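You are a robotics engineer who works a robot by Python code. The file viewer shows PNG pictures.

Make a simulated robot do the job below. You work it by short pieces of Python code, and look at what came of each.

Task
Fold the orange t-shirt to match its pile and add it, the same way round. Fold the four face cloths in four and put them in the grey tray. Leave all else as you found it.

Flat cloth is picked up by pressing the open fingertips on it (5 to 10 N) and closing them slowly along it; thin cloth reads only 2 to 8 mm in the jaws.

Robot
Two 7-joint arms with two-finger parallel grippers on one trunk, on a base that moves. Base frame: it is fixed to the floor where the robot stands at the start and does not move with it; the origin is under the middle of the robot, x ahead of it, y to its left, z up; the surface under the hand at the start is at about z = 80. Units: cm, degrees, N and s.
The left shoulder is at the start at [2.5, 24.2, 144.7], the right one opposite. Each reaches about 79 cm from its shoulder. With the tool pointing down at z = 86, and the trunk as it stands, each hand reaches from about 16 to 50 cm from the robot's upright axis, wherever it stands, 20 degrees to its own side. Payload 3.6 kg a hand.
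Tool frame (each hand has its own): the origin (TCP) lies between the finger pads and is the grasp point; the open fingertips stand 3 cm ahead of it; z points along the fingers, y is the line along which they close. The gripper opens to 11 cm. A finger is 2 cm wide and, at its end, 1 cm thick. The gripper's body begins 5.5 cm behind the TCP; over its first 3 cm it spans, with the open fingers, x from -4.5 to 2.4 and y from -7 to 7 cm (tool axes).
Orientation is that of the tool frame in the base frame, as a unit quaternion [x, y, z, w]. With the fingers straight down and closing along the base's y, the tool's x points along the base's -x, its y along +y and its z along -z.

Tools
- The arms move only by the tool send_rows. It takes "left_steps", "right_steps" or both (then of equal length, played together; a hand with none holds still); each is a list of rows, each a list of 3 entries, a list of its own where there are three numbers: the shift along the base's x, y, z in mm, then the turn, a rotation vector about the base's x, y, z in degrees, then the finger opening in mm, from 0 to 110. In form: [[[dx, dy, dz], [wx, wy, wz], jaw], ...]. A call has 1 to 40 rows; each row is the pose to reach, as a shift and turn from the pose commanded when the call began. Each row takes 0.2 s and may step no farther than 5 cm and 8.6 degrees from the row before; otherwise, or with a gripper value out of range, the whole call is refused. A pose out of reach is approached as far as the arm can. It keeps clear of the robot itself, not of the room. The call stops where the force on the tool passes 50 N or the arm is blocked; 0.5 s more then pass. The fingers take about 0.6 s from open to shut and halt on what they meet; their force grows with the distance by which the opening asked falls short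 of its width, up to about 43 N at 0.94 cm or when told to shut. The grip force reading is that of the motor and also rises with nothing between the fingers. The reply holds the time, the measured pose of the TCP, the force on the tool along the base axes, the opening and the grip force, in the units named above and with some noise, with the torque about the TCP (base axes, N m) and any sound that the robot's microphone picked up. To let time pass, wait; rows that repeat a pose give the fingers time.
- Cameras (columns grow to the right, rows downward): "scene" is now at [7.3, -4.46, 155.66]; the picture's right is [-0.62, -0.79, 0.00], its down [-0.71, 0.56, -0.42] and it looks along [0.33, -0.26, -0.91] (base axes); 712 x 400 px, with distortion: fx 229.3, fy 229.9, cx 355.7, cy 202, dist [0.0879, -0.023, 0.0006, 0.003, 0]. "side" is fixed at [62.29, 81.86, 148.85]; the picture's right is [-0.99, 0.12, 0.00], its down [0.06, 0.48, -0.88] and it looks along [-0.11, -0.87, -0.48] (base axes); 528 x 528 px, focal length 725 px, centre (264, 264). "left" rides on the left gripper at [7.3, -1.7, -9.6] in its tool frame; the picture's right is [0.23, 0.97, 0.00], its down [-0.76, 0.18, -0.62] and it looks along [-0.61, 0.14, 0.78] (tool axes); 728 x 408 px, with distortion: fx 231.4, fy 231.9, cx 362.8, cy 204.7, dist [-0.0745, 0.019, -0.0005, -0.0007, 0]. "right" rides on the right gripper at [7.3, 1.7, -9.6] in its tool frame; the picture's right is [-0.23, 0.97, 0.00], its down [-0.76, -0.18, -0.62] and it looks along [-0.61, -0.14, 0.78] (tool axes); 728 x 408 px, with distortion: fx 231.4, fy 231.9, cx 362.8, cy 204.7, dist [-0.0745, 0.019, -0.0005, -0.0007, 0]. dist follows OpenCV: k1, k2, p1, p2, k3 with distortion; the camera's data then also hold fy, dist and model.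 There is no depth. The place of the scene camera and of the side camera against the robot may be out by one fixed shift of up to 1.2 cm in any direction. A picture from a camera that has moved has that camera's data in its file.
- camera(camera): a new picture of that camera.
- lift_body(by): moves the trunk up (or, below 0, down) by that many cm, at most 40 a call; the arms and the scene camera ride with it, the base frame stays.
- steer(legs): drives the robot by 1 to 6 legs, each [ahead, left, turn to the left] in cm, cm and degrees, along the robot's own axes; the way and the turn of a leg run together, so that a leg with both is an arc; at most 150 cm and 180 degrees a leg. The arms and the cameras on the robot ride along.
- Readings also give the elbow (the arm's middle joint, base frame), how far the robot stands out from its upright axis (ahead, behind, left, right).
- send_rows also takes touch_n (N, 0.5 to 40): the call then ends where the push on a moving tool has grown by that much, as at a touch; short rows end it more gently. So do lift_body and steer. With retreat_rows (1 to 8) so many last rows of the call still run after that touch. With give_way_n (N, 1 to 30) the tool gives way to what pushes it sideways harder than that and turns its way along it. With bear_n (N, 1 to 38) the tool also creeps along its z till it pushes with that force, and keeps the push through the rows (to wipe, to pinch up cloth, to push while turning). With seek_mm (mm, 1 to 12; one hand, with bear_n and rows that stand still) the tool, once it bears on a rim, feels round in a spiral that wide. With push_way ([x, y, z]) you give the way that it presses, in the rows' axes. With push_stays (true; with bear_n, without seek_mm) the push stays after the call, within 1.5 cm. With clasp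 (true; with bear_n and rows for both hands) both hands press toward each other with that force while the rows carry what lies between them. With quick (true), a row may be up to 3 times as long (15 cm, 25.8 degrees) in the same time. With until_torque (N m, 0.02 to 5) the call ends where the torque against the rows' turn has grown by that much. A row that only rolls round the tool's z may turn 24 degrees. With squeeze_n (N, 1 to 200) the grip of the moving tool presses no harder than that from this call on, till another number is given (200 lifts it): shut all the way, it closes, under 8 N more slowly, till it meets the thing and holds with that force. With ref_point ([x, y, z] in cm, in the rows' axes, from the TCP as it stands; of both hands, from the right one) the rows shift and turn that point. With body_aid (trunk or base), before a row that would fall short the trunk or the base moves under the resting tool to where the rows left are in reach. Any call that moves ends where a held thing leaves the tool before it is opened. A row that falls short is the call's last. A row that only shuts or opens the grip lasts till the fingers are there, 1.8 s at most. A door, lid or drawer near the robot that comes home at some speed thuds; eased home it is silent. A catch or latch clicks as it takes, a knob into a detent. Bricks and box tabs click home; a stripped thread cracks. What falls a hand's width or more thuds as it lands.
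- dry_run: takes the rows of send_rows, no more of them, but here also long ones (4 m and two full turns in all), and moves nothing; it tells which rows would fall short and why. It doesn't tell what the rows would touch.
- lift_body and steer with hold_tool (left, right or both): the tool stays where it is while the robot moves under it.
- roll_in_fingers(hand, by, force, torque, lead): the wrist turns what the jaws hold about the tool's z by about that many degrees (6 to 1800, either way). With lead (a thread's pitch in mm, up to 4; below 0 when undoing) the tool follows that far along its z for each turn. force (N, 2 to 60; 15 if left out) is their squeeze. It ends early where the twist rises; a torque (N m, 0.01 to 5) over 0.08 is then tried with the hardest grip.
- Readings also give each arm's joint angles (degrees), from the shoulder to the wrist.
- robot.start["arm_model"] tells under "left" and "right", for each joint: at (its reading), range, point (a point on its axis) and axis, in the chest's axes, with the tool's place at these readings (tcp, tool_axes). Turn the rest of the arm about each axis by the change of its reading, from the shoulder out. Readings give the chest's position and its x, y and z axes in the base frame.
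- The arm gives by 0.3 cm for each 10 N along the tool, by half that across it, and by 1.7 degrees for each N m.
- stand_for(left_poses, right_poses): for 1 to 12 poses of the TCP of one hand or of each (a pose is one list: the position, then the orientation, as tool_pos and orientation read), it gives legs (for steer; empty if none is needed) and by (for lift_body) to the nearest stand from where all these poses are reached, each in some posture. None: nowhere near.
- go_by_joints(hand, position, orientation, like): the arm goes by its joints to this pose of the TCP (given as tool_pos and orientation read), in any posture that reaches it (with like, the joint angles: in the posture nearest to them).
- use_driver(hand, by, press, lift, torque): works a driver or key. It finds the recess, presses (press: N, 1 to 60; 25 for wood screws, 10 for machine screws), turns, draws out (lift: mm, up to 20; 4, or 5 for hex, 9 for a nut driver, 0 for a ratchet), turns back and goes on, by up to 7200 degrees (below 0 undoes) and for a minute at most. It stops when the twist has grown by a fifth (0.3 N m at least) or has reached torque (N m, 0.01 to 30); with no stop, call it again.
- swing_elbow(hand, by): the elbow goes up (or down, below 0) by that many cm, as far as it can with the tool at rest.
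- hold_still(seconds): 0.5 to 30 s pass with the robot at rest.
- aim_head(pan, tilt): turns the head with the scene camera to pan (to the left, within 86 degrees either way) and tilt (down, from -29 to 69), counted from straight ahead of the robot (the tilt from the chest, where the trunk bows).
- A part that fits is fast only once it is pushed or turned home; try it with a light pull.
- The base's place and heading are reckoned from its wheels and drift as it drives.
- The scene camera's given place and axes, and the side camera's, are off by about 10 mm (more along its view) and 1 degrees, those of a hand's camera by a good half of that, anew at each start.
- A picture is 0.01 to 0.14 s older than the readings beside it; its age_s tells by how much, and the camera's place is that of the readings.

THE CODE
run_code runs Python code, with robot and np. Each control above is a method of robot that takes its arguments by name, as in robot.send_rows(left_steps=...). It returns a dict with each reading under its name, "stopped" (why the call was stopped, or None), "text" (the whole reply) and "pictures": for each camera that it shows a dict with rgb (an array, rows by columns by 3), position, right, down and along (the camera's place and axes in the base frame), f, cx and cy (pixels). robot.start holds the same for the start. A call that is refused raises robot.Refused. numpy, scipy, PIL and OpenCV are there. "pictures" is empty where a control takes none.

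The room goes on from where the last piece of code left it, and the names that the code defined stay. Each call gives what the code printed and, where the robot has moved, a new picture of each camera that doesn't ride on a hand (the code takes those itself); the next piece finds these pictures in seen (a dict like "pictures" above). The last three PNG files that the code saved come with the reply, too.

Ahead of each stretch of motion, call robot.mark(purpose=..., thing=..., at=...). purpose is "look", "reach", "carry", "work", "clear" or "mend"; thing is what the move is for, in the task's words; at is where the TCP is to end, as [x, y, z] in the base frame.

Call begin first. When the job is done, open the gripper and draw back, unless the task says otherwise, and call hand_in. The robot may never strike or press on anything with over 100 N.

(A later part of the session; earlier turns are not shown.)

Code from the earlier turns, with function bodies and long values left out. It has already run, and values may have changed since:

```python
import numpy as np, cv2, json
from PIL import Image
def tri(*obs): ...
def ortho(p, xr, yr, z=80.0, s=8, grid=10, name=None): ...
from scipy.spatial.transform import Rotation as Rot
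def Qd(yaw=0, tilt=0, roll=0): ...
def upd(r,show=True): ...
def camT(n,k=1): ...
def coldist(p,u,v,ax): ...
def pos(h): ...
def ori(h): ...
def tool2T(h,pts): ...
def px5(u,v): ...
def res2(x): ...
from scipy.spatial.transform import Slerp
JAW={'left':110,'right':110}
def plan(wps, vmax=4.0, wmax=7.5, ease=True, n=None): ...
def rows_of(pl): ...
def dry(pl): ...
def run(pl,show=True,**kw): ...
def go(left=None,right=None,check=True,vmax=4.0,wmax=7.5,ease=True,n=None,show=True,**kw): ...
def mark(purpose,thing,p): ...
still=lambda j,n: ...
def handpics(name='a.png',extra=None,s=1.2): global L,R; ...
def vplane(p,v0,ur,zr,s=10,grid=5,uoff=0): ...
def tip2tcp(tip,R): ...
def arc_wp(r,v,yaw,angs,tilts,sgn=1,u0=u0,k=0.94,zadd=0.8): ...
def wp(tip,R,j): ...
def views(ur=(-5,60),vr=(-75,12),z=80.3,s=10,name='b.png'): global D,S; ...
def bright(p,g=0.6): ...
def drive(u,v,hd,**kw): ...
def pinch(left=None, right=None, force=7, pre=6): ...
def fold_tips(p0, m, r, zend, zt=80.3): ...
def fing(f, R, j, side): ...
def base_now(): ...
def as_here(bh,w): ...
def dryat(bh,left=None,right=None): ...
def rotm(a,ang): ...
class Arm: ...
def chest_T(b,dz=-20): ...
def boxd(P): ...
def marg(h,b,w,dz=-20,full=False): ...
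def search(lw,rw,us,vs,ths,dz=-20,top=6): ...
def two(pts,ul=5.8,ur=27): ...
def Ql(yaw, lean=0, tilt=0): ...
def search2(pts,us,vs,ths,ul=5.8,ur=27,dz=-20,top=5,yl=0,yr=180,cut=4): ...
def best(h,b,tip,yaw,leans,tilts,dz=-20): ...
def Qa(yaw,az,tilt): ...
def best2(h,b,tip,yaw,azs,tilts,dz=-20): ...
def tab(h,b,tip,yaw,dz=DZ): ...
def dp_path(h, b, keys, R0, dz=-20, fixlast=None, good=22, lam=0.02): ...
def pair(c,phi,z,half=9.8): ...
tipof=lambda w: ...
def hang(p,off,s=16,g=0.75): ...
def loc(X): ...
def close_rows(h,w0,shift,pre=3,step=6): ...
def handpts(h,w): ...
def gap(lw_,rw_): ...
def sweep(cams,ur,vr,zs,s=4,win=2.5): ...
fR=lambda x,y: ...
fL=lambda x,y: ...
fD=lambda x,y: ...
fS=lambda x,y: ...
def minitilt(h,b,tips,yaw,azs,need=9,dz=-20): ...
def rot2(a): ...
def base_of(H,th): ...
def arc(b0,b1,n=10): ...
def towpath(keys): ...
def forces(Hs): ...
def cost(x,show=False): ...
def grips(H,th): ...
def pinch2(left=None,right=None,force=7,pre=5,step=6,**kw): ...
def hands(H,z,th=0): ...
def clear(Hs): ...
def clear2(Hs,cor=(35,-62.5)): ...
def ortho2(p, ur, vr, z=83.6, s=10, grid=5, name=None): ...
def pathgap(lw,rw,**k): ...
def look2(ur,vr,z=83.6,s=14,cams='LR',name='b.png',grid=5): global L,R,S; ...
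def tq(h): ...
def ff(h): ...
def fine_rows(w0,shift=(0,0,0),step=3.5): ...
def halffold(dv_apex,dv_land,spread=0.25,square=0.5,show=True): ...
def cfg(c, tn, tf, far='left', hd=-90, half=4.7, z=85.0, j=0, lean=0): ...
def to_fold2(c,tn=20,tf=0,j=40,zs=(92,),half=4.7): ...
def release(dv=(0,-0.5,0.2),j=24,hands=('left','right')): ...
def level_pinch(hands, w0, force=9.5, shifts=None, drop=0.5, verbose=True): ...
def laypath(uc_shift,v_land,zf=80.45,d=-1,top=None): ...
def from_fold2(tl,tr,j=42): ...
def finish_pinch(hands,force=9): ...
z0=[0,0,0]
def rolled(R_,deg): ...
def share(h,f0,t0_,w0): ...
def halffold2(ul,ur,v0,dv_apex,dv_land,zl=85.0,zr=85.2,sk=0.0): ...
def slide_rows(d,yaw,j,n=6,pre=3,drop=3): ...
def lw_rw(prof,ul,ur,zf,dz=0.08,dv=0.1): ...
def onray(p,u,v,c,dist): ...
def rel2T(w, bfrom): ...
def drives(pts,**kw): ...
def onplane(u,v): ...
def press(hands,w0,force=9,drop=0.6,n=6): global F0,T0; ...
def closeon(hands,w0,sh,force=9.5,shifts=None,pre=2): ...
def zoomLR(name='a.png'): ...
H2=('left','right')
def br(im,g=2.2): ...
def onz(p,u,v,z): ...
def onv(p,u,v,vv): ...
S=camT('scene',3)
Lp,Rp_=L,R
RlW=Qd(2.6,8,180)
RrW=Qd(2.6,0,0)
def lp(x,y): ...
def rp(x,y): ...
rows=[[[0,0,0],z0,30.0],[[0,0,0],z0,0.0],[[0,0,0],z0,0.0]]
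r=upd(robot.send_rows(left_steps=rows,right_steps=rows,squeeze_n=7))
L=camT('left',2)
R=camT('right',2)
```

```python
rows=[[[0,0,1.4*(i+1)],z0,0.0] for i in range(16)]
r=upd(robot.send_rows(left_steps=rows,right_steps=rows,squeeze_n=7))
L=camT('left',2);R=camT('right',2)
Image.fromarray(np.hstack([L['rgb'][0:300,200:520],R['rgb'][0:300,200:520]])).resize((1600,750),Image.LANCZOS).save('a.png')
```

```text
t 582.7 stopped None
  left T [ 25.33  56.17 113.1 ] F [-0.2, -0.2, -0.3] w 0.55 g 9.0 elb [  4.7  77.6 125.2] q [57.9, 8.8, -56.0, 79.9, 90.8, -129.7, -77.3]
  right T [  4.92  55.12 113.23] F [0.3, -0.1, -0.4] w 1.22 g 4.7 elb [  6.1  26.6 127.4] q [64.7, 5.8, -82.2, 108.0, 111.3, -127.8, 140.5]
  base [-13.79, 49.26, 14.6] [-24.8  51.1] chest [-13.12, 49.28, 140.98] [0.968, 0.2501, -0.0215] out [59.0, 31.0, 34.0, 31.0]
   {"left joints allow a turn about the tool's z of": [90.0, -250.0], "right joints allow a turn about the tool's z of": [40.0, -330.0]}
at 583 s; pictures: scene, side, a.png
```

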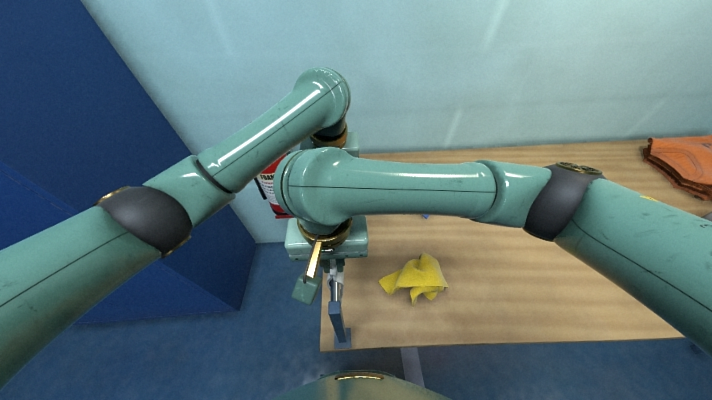

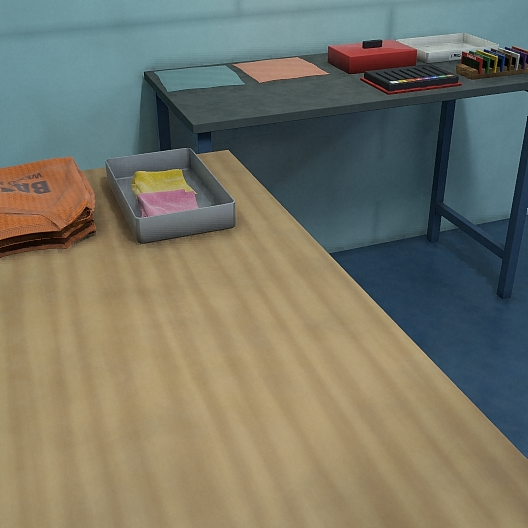

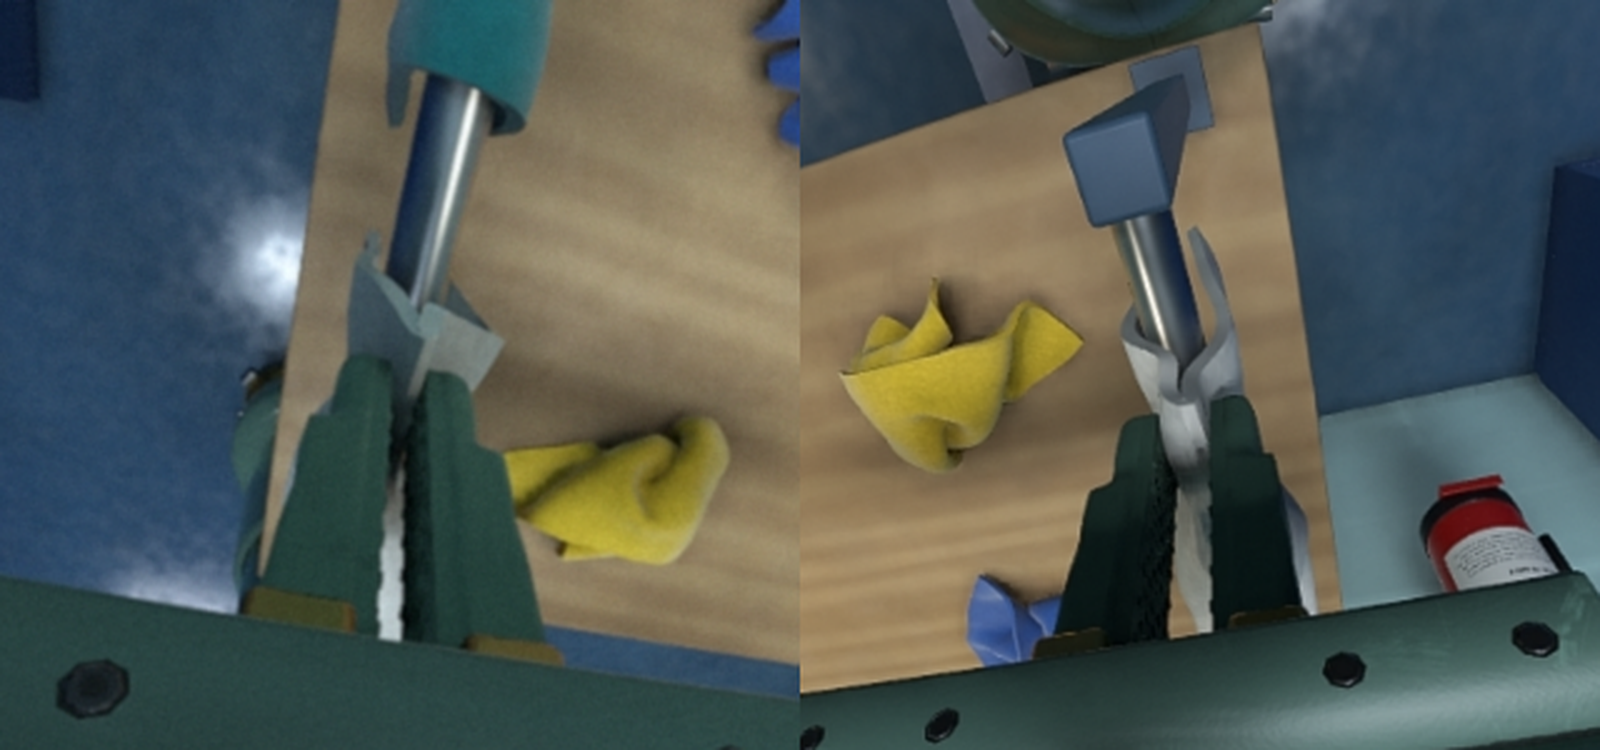

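```python
rows=[[[0,0,0.1*(i+1)],z0,0.0] for i in range(4)]
r=upd(robot.send_rows(left_steps=rows,right_steps=rows,squeeze_n=200))
L=camT('left',2);R=camT('right',2)
Image.fromarray(np.hstack([L['rgb'][0:300,200:520],R['rgb'][0:300,200:520]])).resize((1600,750),Image.LANCZOS).save('a.png')
```

```text
t 583.7 stopped None
  left T [ 25.38  56.18 113.15] F [-0.2, -0.1, -0.3] w 0.44 g 42.8 elb [  4.8  77.6 125.2] q [58.0, 8.7, -55.9, 79.8, 90.9, -129.7, -77.4]
  right T [  4.91  55.15 113.24] F [0.3, 0.1, -0.4] w 0.62 g 16.8 elb [  6.1  26.6 127.4] q [64.8, 5.8, -82.2, 108.0, 111.3, -127.8, 140.4]
  base [-13.79, 49.26, 14.6] [-24.8  51.1] chest [-13.13, 49.28, 140.98] [0.968, 0.2501, -0.0215] out [59.0, 31.0, 34.0, 31.0]
   {"left joints allow a turn about the tool's z of": [90.0, -250.0], "right joints allow a turn about the tool's z of": [40.0, -330.0]}
at 584 s; pictures: scene, side, a.png
```

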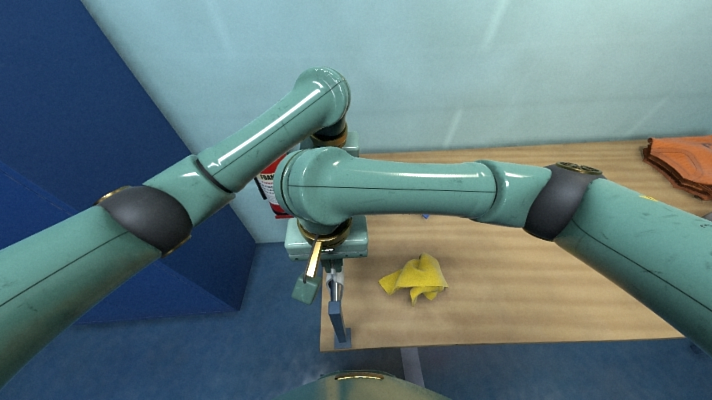

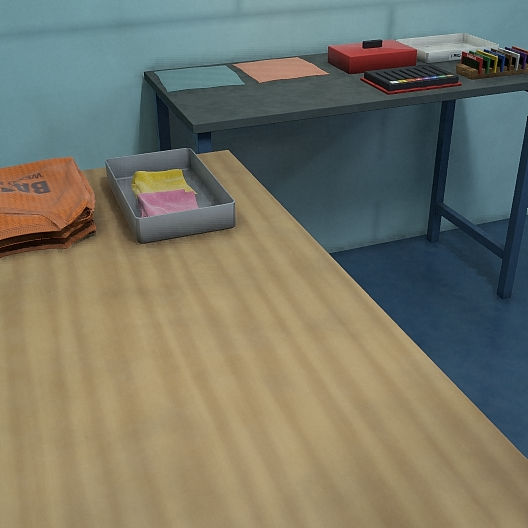

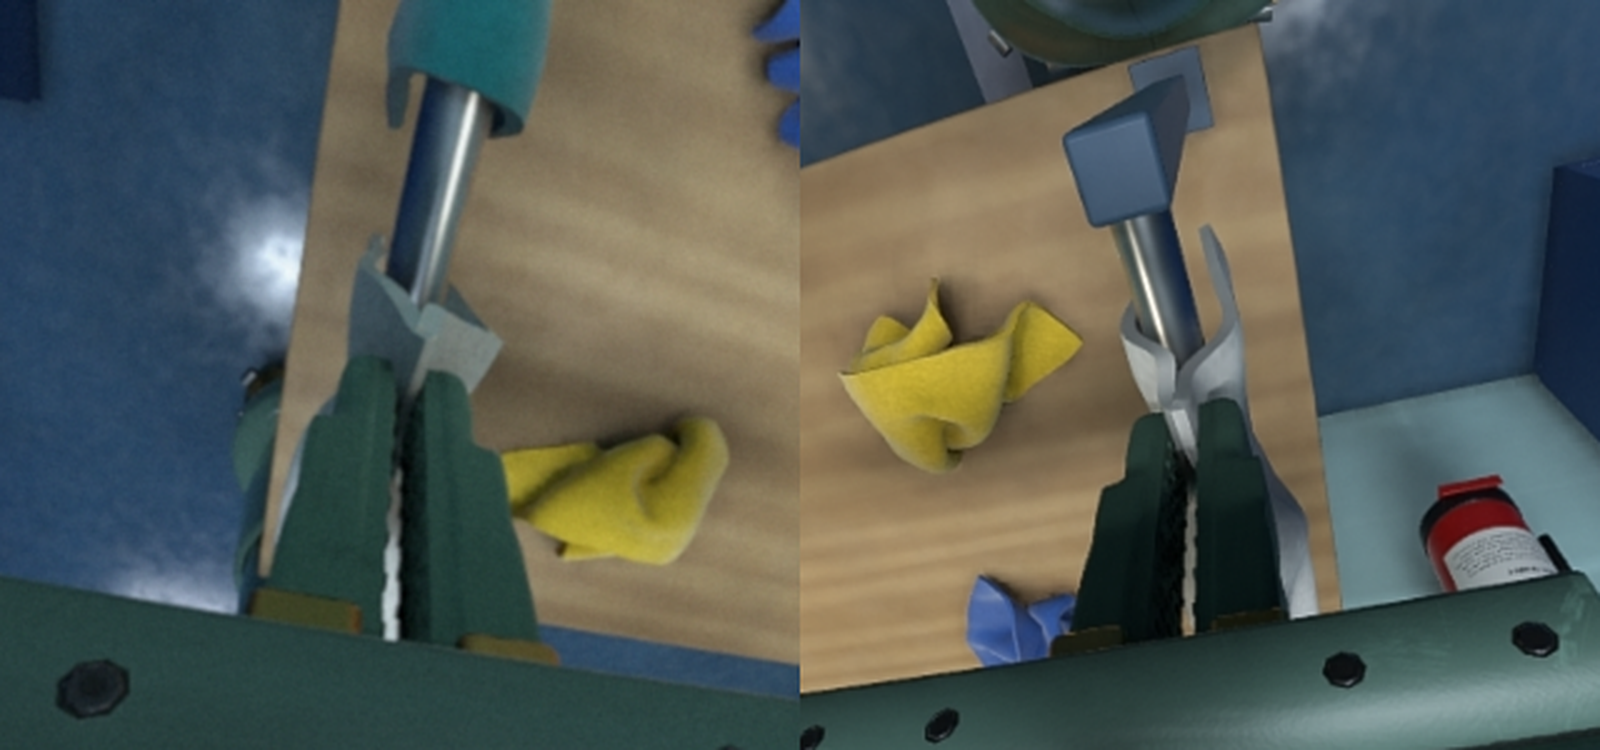

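```python
pl_,pr_=pos('left'),pos('right')
mark('carry','white face cloth',pl_+[0,0,15])
r=go(left=[(pl_+[0,0,15],ori('left'),0)],right=[(pr_+[0,0,15],ori('right'),0)],vmax=2.2)
handpics()
```

```text
t 586.3 stopped None
  left T [ 25.38  56.2  128.16] F [0.2, -0.4, -0.4] w 0.44 g 42.9 elb [  8.6  79.  136.7] q [80.9, 11.6, -62.9, 81.2, 122.6, -141.4, -60.5]
  right T [  4.93  55.11 128.23] F [0.2, 0.0, -0.1] w 0.62 g 16.7 elb [  9.2  27.  141.5] q [91.2, 5.0, -78.2, 109.2, 138.0, -125.9, 146.1]
  base [-13.79, 49.26, 14.6] [-24.8  51.1] chest [-13.14, 49.27, 140.94] [0.968, 0.2501, -0.0215] out [59.0, 31.0, 35.0, 31.0]
   {"left joints allow a turn about the tool's z of": [120.0, -280.0], "right joints allow a turn about the tool's z of": [80.0, -340.0]}
at 587 s; pictures: scene, side, a.png
```

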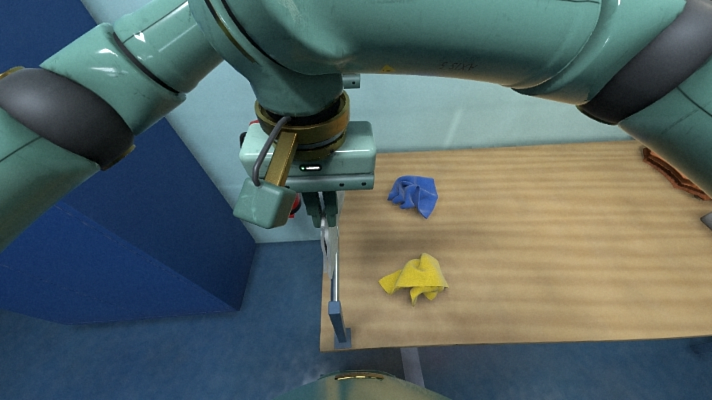

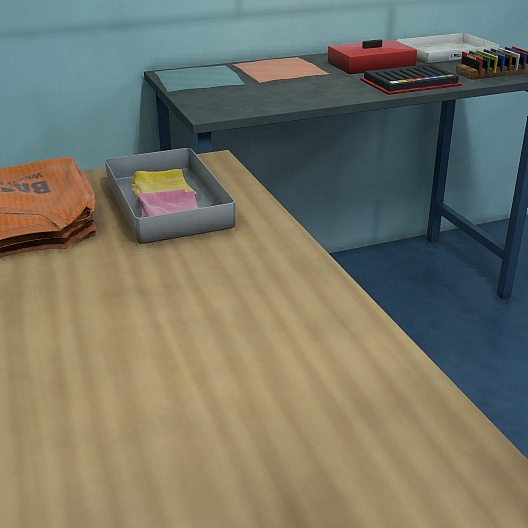

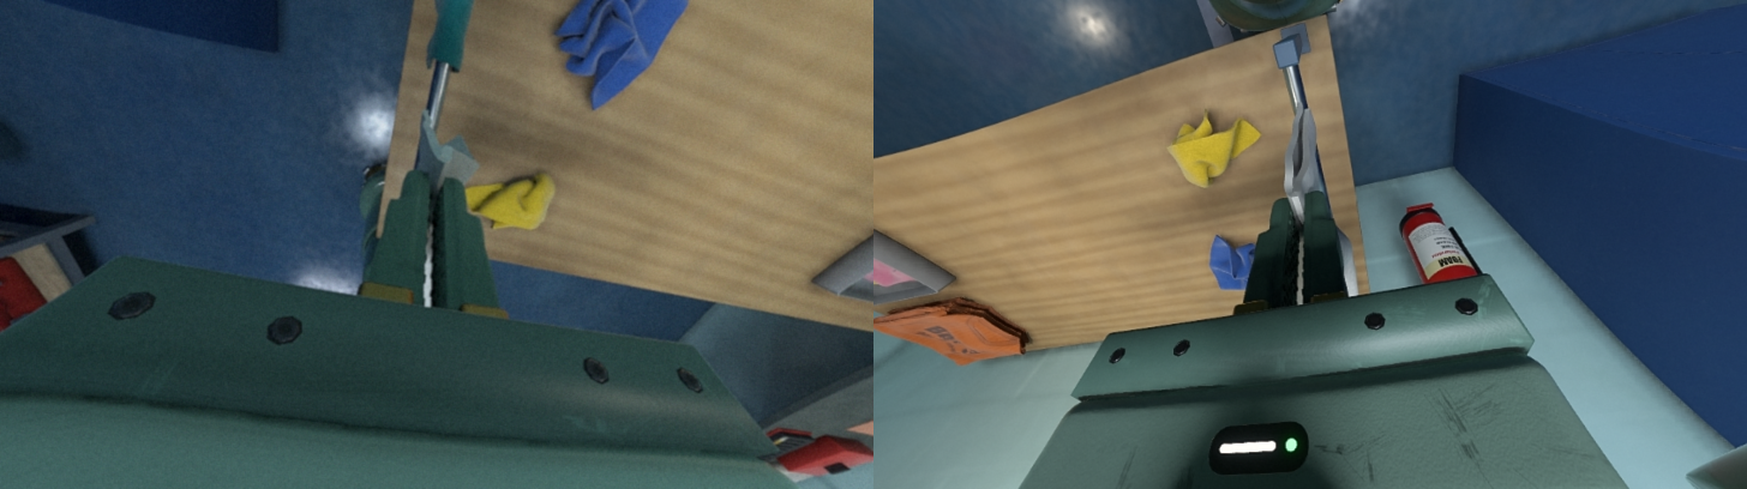

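```python
def pair(cu,cv,z,yaw,sep,lean=0,tl=0,tr=0,j=0,dz=0.0):
    # yaw: direction from the right fingertips to the left ones; lean>0: fingers point to the left of that direction
    Rr_=Rot.from_euler('z',yaw,degrees=True); f=Rr_.apply([1,0,0]); Rq=Rr_*Rot.from_euler('x',lean,degrees=True); c=np.array([cu,cv,z],float)
    return wp(c+f*sep/2,Rq*Qd(0,tl,180),j),wp(c-f*sep/2+[0,0,dz],Rq*Qd(0,tr,0),j)
def tips(): return tipof((pos('left'),ori('left'),0)),tipof((pos('right'),ori('right'),0))
def gopair(ps,**k): return go(left=[p[0] for p in ps],right=[p[1] for p in ps],**k)
mark('carry','white face cloth',[8,-30,100])
r=drives([(-23.5,-40,0)])
r=upd(robot.lift_body(by=-10),False); DZ=-14
tl,tr=tips(); sep=np.linalg.norm(tl-tr); c=0.5*(tl+tr); print(tl,tr,sep); b0=base_now()
ps=[pair(c[0]-1.0,c[1]-1.5,c[2]-3,25,sep,0,6,0),pair(c[0]-3.5,c[1]-3,c[2]-8,50,sep,0,3,0),pair(c[0]-6,-40,c[2]-13,72,sep,0,0,0),pair(8,-40,96.5,90,sep)]
print([(round(marg('left',b0,p[0],DZ)),round(marg('right',b0,p[1],DZ))) for p in ps])
r=gopair(ps,vmax=3.5)
D=camT('side',2); Image.fromarray(D['rgb']).resize((1056,1056),Image.LANCZOS).save('b.png'); handpics()
```

```text
[[  1.1 -91.1  -0.2]]
t 592.2 stopped None
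  left T [ 26.52 -34.01 128.18] F [0.3, -0.1, -0.3] w 0.44 g 42.7 elb [  9.7 -11.2 136.7] q [80.9, 11.6, -62.9, 81.3, 122.6, -141.4, -60.5]
  right T [  6.05 -35.2  128.22] F [0.3, -0.3, -0.2] w 0.62 g 16.7 elb [ 10.5 -63.2 141.5] q [91.2, 5.0, -78.2, 109.3, 138.0, -125.9, 146.2]
  base [9.75, -38.05, 14.7] [-23.7 -39.3] chest [10.49, -38.04, 140.94] [0.9667, 0.255, -0.0213] out [59.0, 31.0, 35.0, 31.0]
[ 26.94883968 -33.84402271 115.26606927] [  6.07045689 -35.09987133 115.30015011] 20.916146518150757
[(39, 22), (39, 15), (28, 13), (20, 18)]
t 598.8 stopped None
  left T [  8.02 -29.69  99.38] F [0.6, -0.5, -0.5] w 0.41 g 43.3 elb [  8.   -1.6 125.5] q [84.4, 30.3, -105.9, 123.2, 99.7, -92.9, 33.3]
  right T [  8.07 -50.45  99.42] F [0.3, -0.3, -0.4] w 0.46 g 43.9 elb [  7.8 -78.2 126.3] q [86.0, 33.4, -107.9, 125.2, 98.8, -91.1, 32.3]
  base [9.75, -38.03, 14.7] [-23.7 -39.3] chest [11.87, -37.59, 130.87] [0.9651, 0.2546, -0.061] out [40.0, 31.0, 44.0, 46.0]
   {"left joints allow a turn about the tool's z of": [210.0, -140.0], "right joints allow a turn about the tool's z of": [140.0, -210.0]}
at 599 s; pictures: scene, side, b.png, a.png
```

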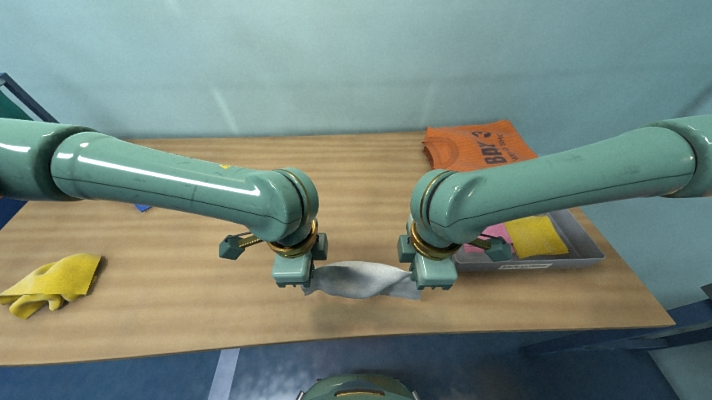

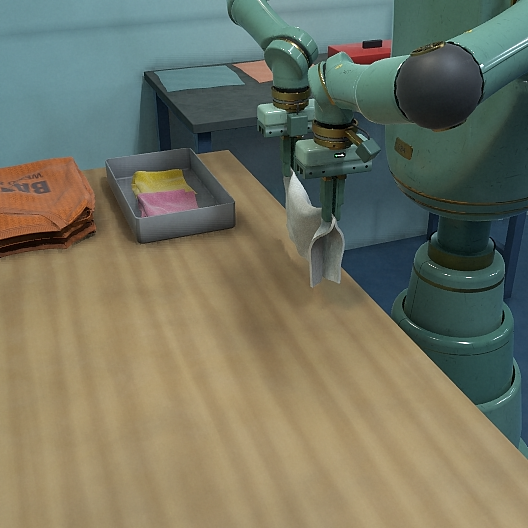

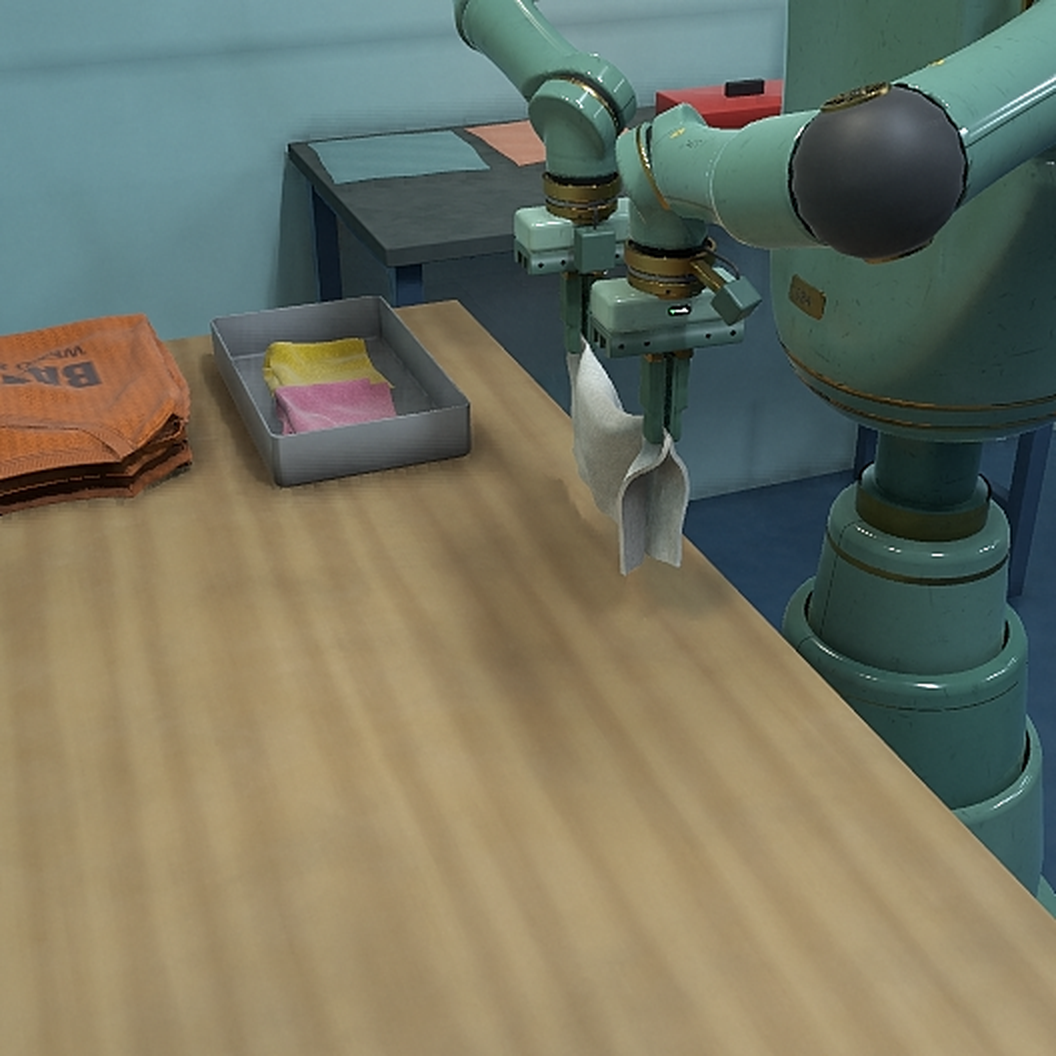

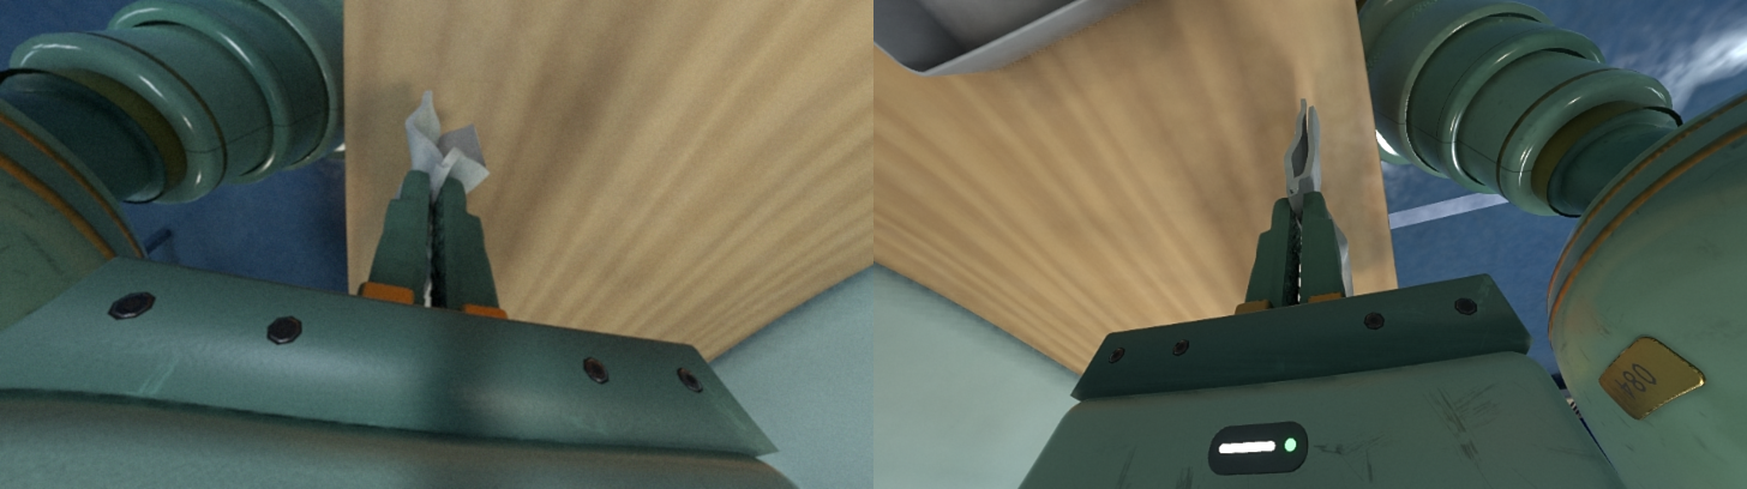

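```python
def layarc(u0,cv,sep,zt=80.0,Lh=11.3,extra=1.5,lean=(20,20,18,15,12),hend=1.5,yaw=90):
    prof=[(0,Lh+1.0),(0.24*Lh+0.3*extra,0.94*Lh),(0.52*Lh+0.6*extra,0.73*Lh),(0.8*Lh+0.9*extra,0.43*Lh),(Lh+extra,hend)]
    return [pair(u0+a,cv,zt+h,yaw,sep,l) for (a,h),l in zip(prof,lean)]
ps=layarc(6.0,-40,sep+0.5)
print([(round(marg('left',b0,p[0],DZ)),round(marg('right',b0,p[1],DZ))) for p in ps])
mark('work','white face cloth',ps[-1][0][0])
r=gopair(ps,vmax=2.5)
def look1(ur,vr,z=80.3,s=14,cams='LRS',name='b.png',grid=5):
    global L,R,S
    L=camT('left',2); R=camT('right',2); S=camT('scene',2); d={'L':L,'R':R,'S':S}
    Image.fromarray(np.hstack([ortho(d[c],ur,vr,z=z,s=s,grid=grid) for c in cams])).save(name)
look1((0,28),(-57,-23),z=80.5,s=17); handpics()
```

```text
[(36, 34), (45, 43), (48, 51), (40, 43), (30, 32)]
t 601.7 stopped None
  left T [ 19.37 -29.27  84.44] F [0.3, -0.4, -0.1] w 0.41 g 42.9 elb [  7.3  -9.1 116.3] q [66.3, 16.1, -100.2, 67.4, 106.3, -84.9, -11.7]
  right T [ 19.39 -50.68  84.46] F [0.1, -0.2, 1.1] w 0.46 g 43.0 elb [  7.7 -70.8 116.9] q [67.5, 19.0, -102.2, 70.0, 106.6, -82.8, -12.2]
  base [9.75, -38.03, 14.7] [-23.7 -39.3] chest [11.85, -37.59, 130.88] [0.9651, 0.2546, -0.0608] out [53.0, 31.0, 37.0, 39.0]
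   {"left joints allow a turn about the tool's z of": [160.0, -190.0], "right joints allow a turn about the tool's z of": [200.0, -160.0]}
at 602 s; pictures: scene, side, b.png, a.png
```

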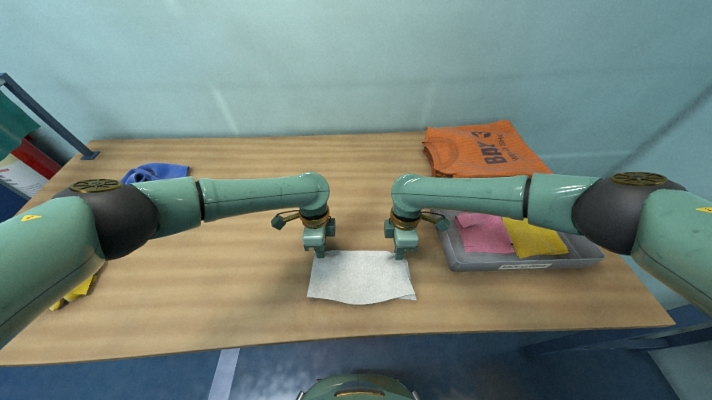

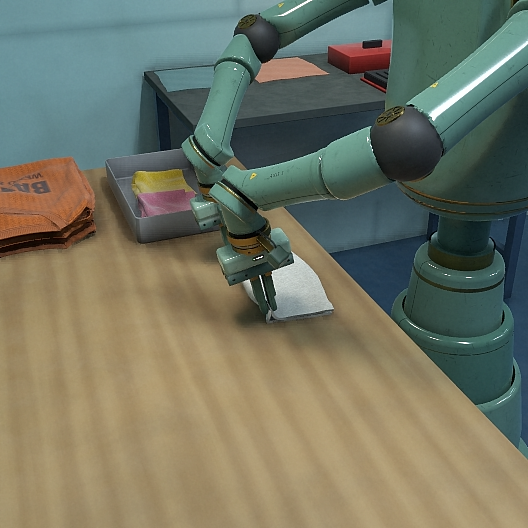

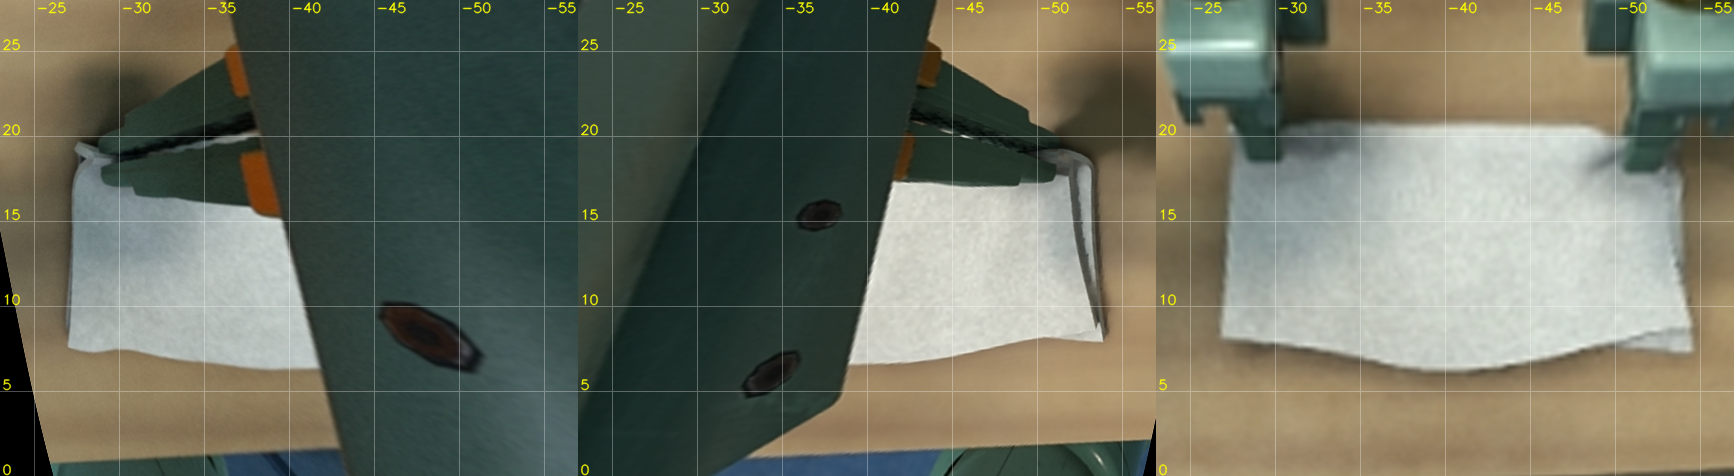

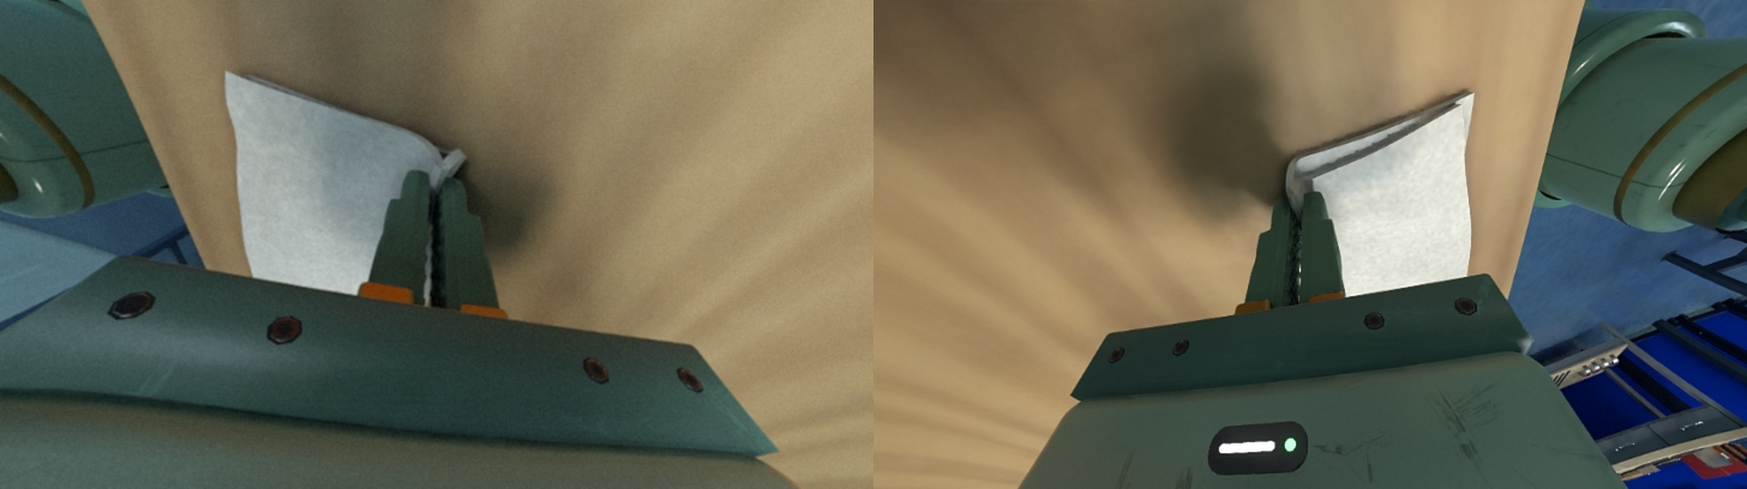

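```python
mark('clear','white face cloth',[22,-40,97])
def off_along(h,d): return pos(h)-ori(h).apply([0,0,1])*d
r=go(left=[(pos('left')+[0.6,0,0.2],ori('left'),24)],right=[(pos('right')+[0.6,0,0.2],ori('right'),24)],n=3,ease=False,show=False)
def inline(ul,ur,v,z,tl=0,tr=20,j=40): return wp([ul,v,z],Qd(0,tl,180),j),wp([ur,v,z],Qd(0,tr,0),j)
def to_inline(l1,r1):
    pl_,pr_=pos('left'),pos('right')
    lw=[(off_along('left',3.5),ori('left'),28),(0.5*(pl_+l1[0])+[1,2,3],Slerp([0,1],Rot.concatenate([ori('left'),l1[1]]))(0.5),34),l1]
    rw=[(off_along('right',3.5),ori('right'),28),(0.5*(pr_+r1[0])+[-3,-2,3],Slerp([0,1],Rot.concatenate([ori('right'),r1[1]]))(0.5),34),r1]
    return lw,rw
lw,rw=to_inline(*inline(22,11,-39.5,92,0,20))
print(pathgap(lw,rw))
r=go(left=lw,right=rw)
look1((0,28),(-57,-23),z=80.5,s=17); handpics()
```

```text
5.4
t 606.4 stopped None
  left T [ 22.05 -39.46  95.02] F [-0.2, -0.1, 0.0] w 3.98 g 0.1 elb [  9.4 -14.  119.4] q [72.0, 7.2, -90.8, 74.8, 100.3, -97.5, -81.4]
  right T [ 10.   -39.5   94.83] F [0.4, -0.3, -0.4] w 3.98 g 0.0 elb [  9.4 -67.  119.3] q [73.1, 12.0, -107.4, 113.6, 75.9, -103.9, 142.9]
  base [9.75, -38.03, 14.7] [-23.7 -39.3] chest [11.84, -37.59, 131.03] [0.9652, 0.2546, -0.0602] out [56.0, 31.0, 31.0, 34.0]
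   {"left joints allow a turn about the tool's z of": [90.0, -280.0], "right joints allow a turn about the tool's z of": [30.0, -330.0]}
at 606 s; pictures: scene, side, b.png, a.png
```

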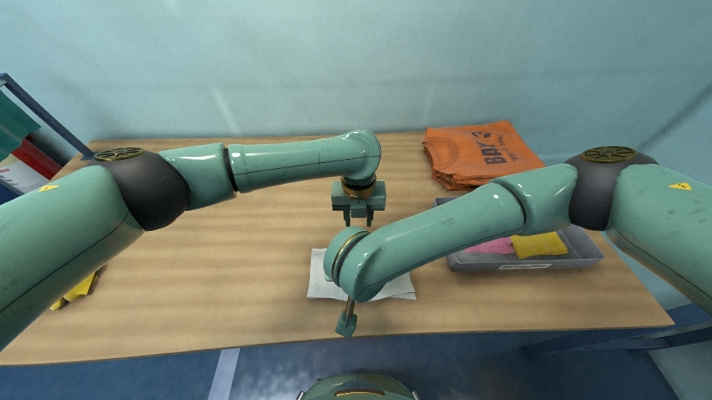

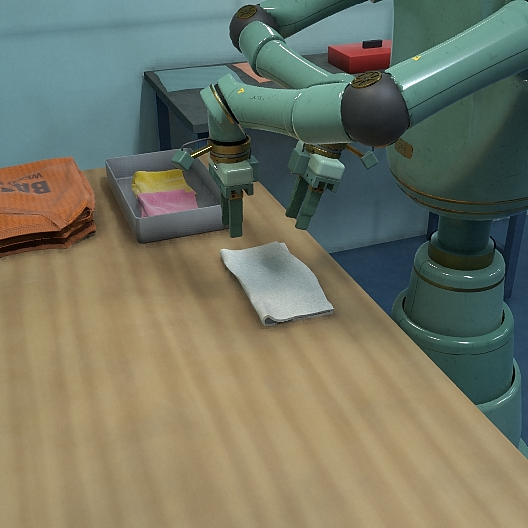

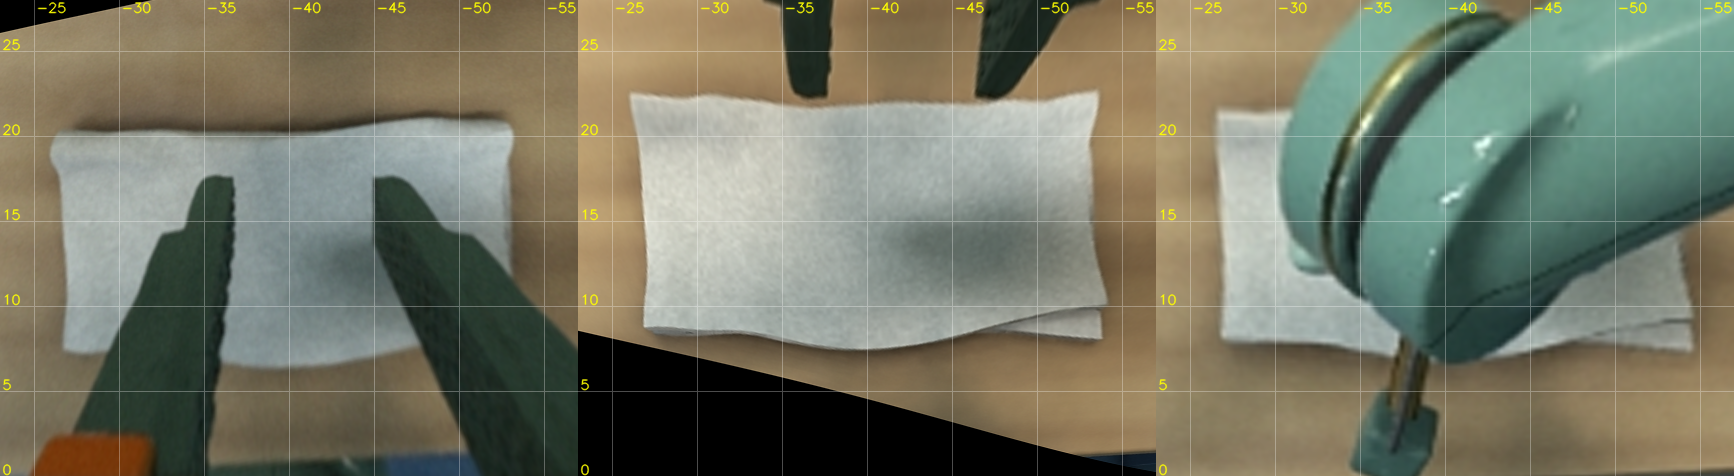

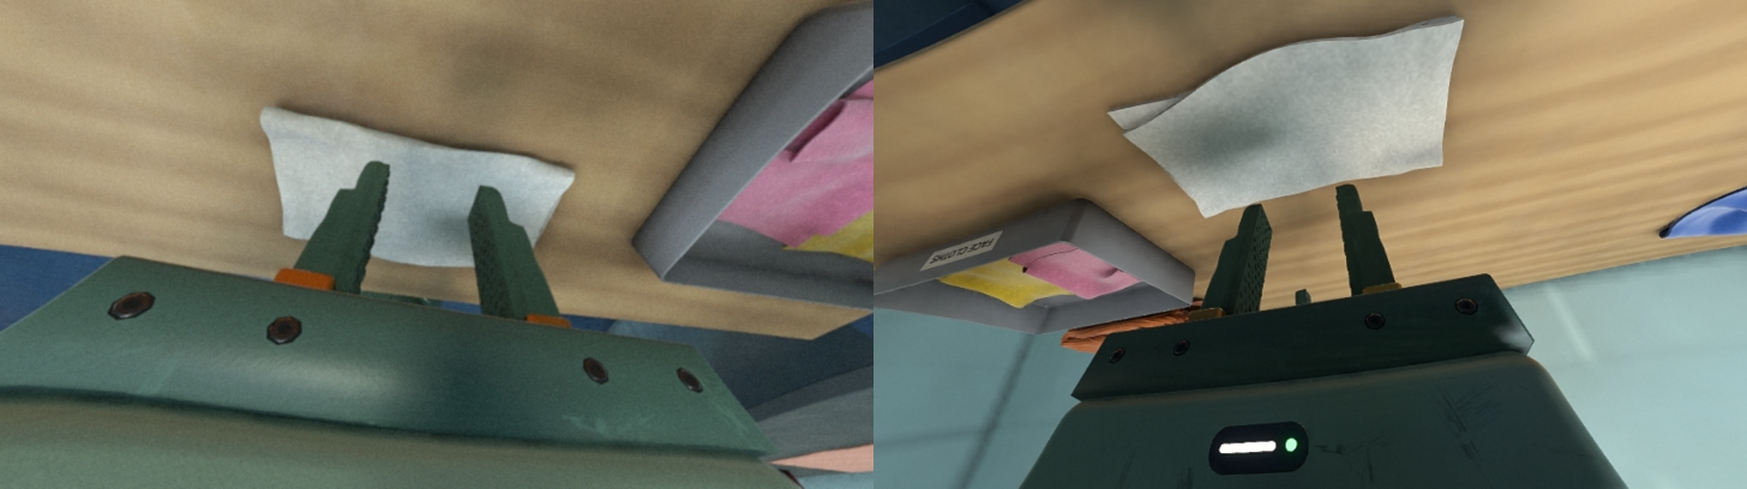

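```python
mark('mend','pink lens cloth',[30,-73,85])
r=drives([(-18.8,-75,0)])
look1((10,40),(-102,-58),z=81.6,s=13); handpics()
```

```text
[[  4.8 -35.8  -0.3]]
t 608.9 stopped None
  left T [ 26.6  -74.49  94.99] F [0.1, 0.2, 0.0] w 3.98 g 0.2 elb [ 14.1 -49.  119.4] q [72.0, 7.2, -90.9, 74.9, 100.1, -97.5, -81.2]
  right T [ 14.59 -74.47  94.84] F [0.2, -0.2, -0.3] w 3.98 g 0.1 elb [  13.9 -102.1  119.3] q [73.1, 12.0, -107.4, 113.6, 75.8, -103.8, 142.7]
  base [22.7, -70.98, 14.5] [-19.4 -74.4] chest [24.95, -70.11, 131.02] [0.9668, 0.2485, -0.06] out [56.0, 32.0, 31.0, 34.0]
at 609 s; pictures: scene, side, b.png, a.png
```

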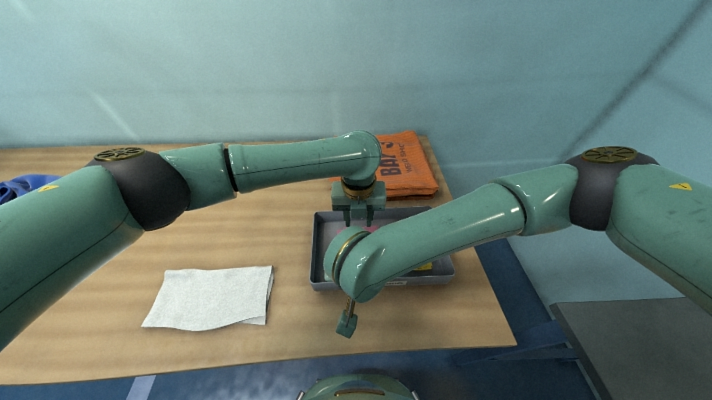

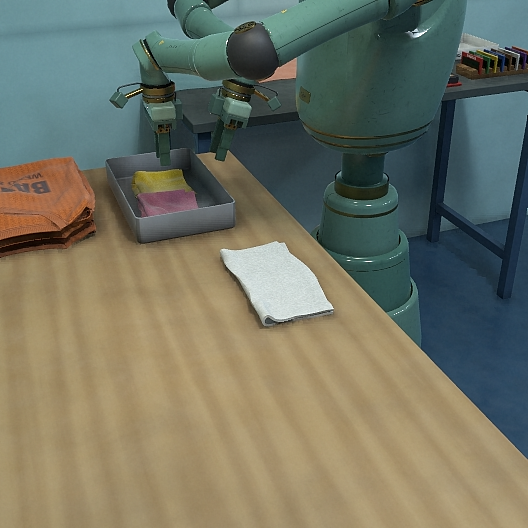

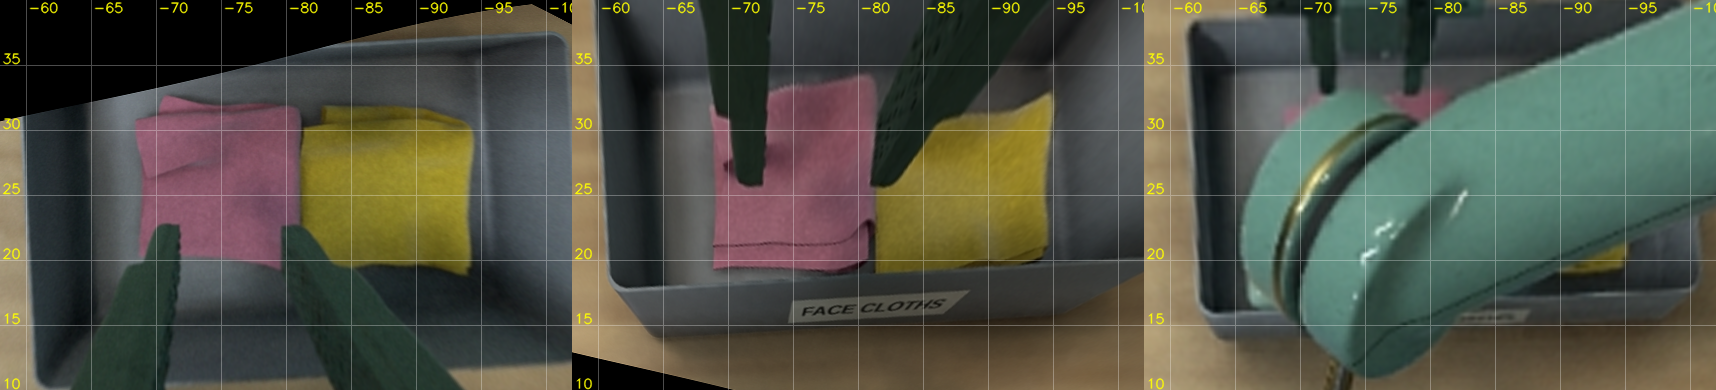

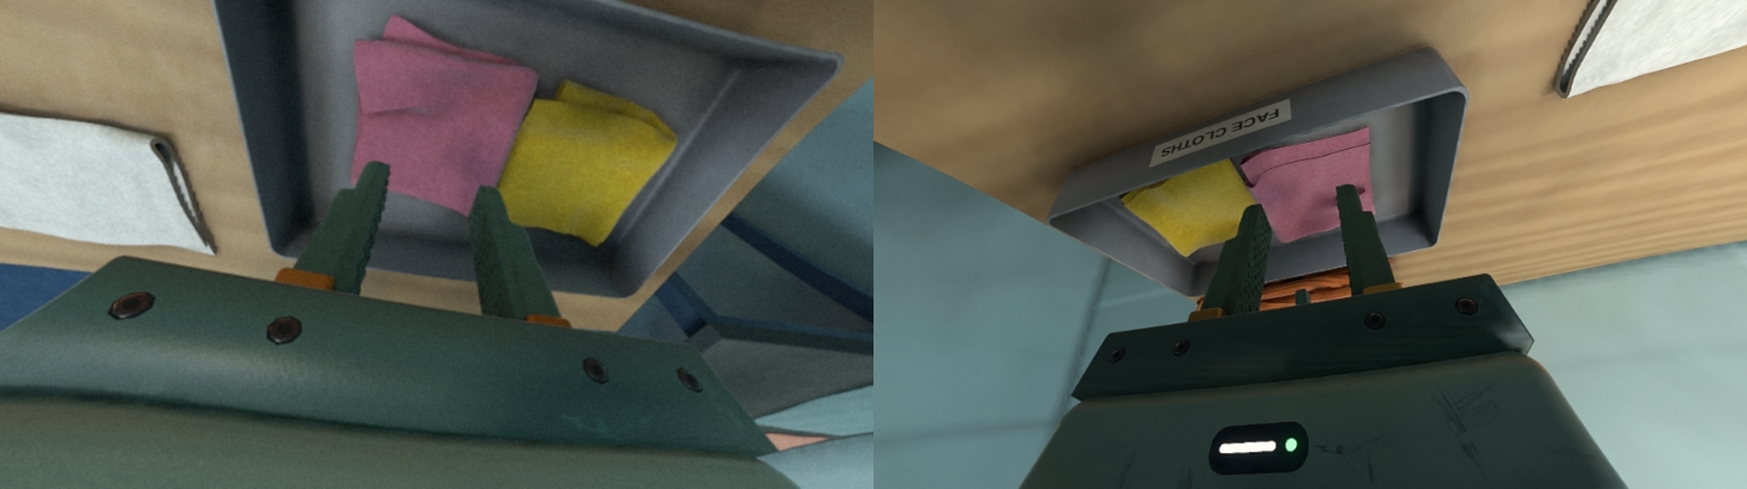

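```python
l1=wp([30.0,-71.7,81.9],Qd(0,-2,180),40); r1=wp([21.2,-71.8,82.2],Qd(0,24,0),40)
print(gap(l1,r1),marg('left',base_now(),l1,DZ))
r=go(left=[wp([29.6,-72,87],Qd(0,-2,180),40),l1],right=[wp([20,-72,87.3],Qd(0,24,0),40),r1],show=False)
print(ff('left'),ff('right'))
sh=press(H2,40,7,{'left':0.7,'right':0.7})
if min(s_[0] for s_ in sh.values())>3: r=closeon(H2,40,sh,force=8)
look1((10,40),(-102,-58),z=81.6,s=13); zoomLR()
```

```text
4.348646702086703 12.595038182544869
[ 0.07198933 -0.1217273   0.1       ] [ 0.14397865 -0.24345461 -0.3       ]
{'left': (np.float64(7.0), np.float64(0.3), np.float64(83.54)), 'right': (np.float64(8.3), np.float64(-1.05), np.float64(83.59))}
stopped None [('left', 0.44, 6.8), ('right', 0.18, 43.0)] t 622.4
at 622 s; pictures: scene, side, b.png, a.png
```

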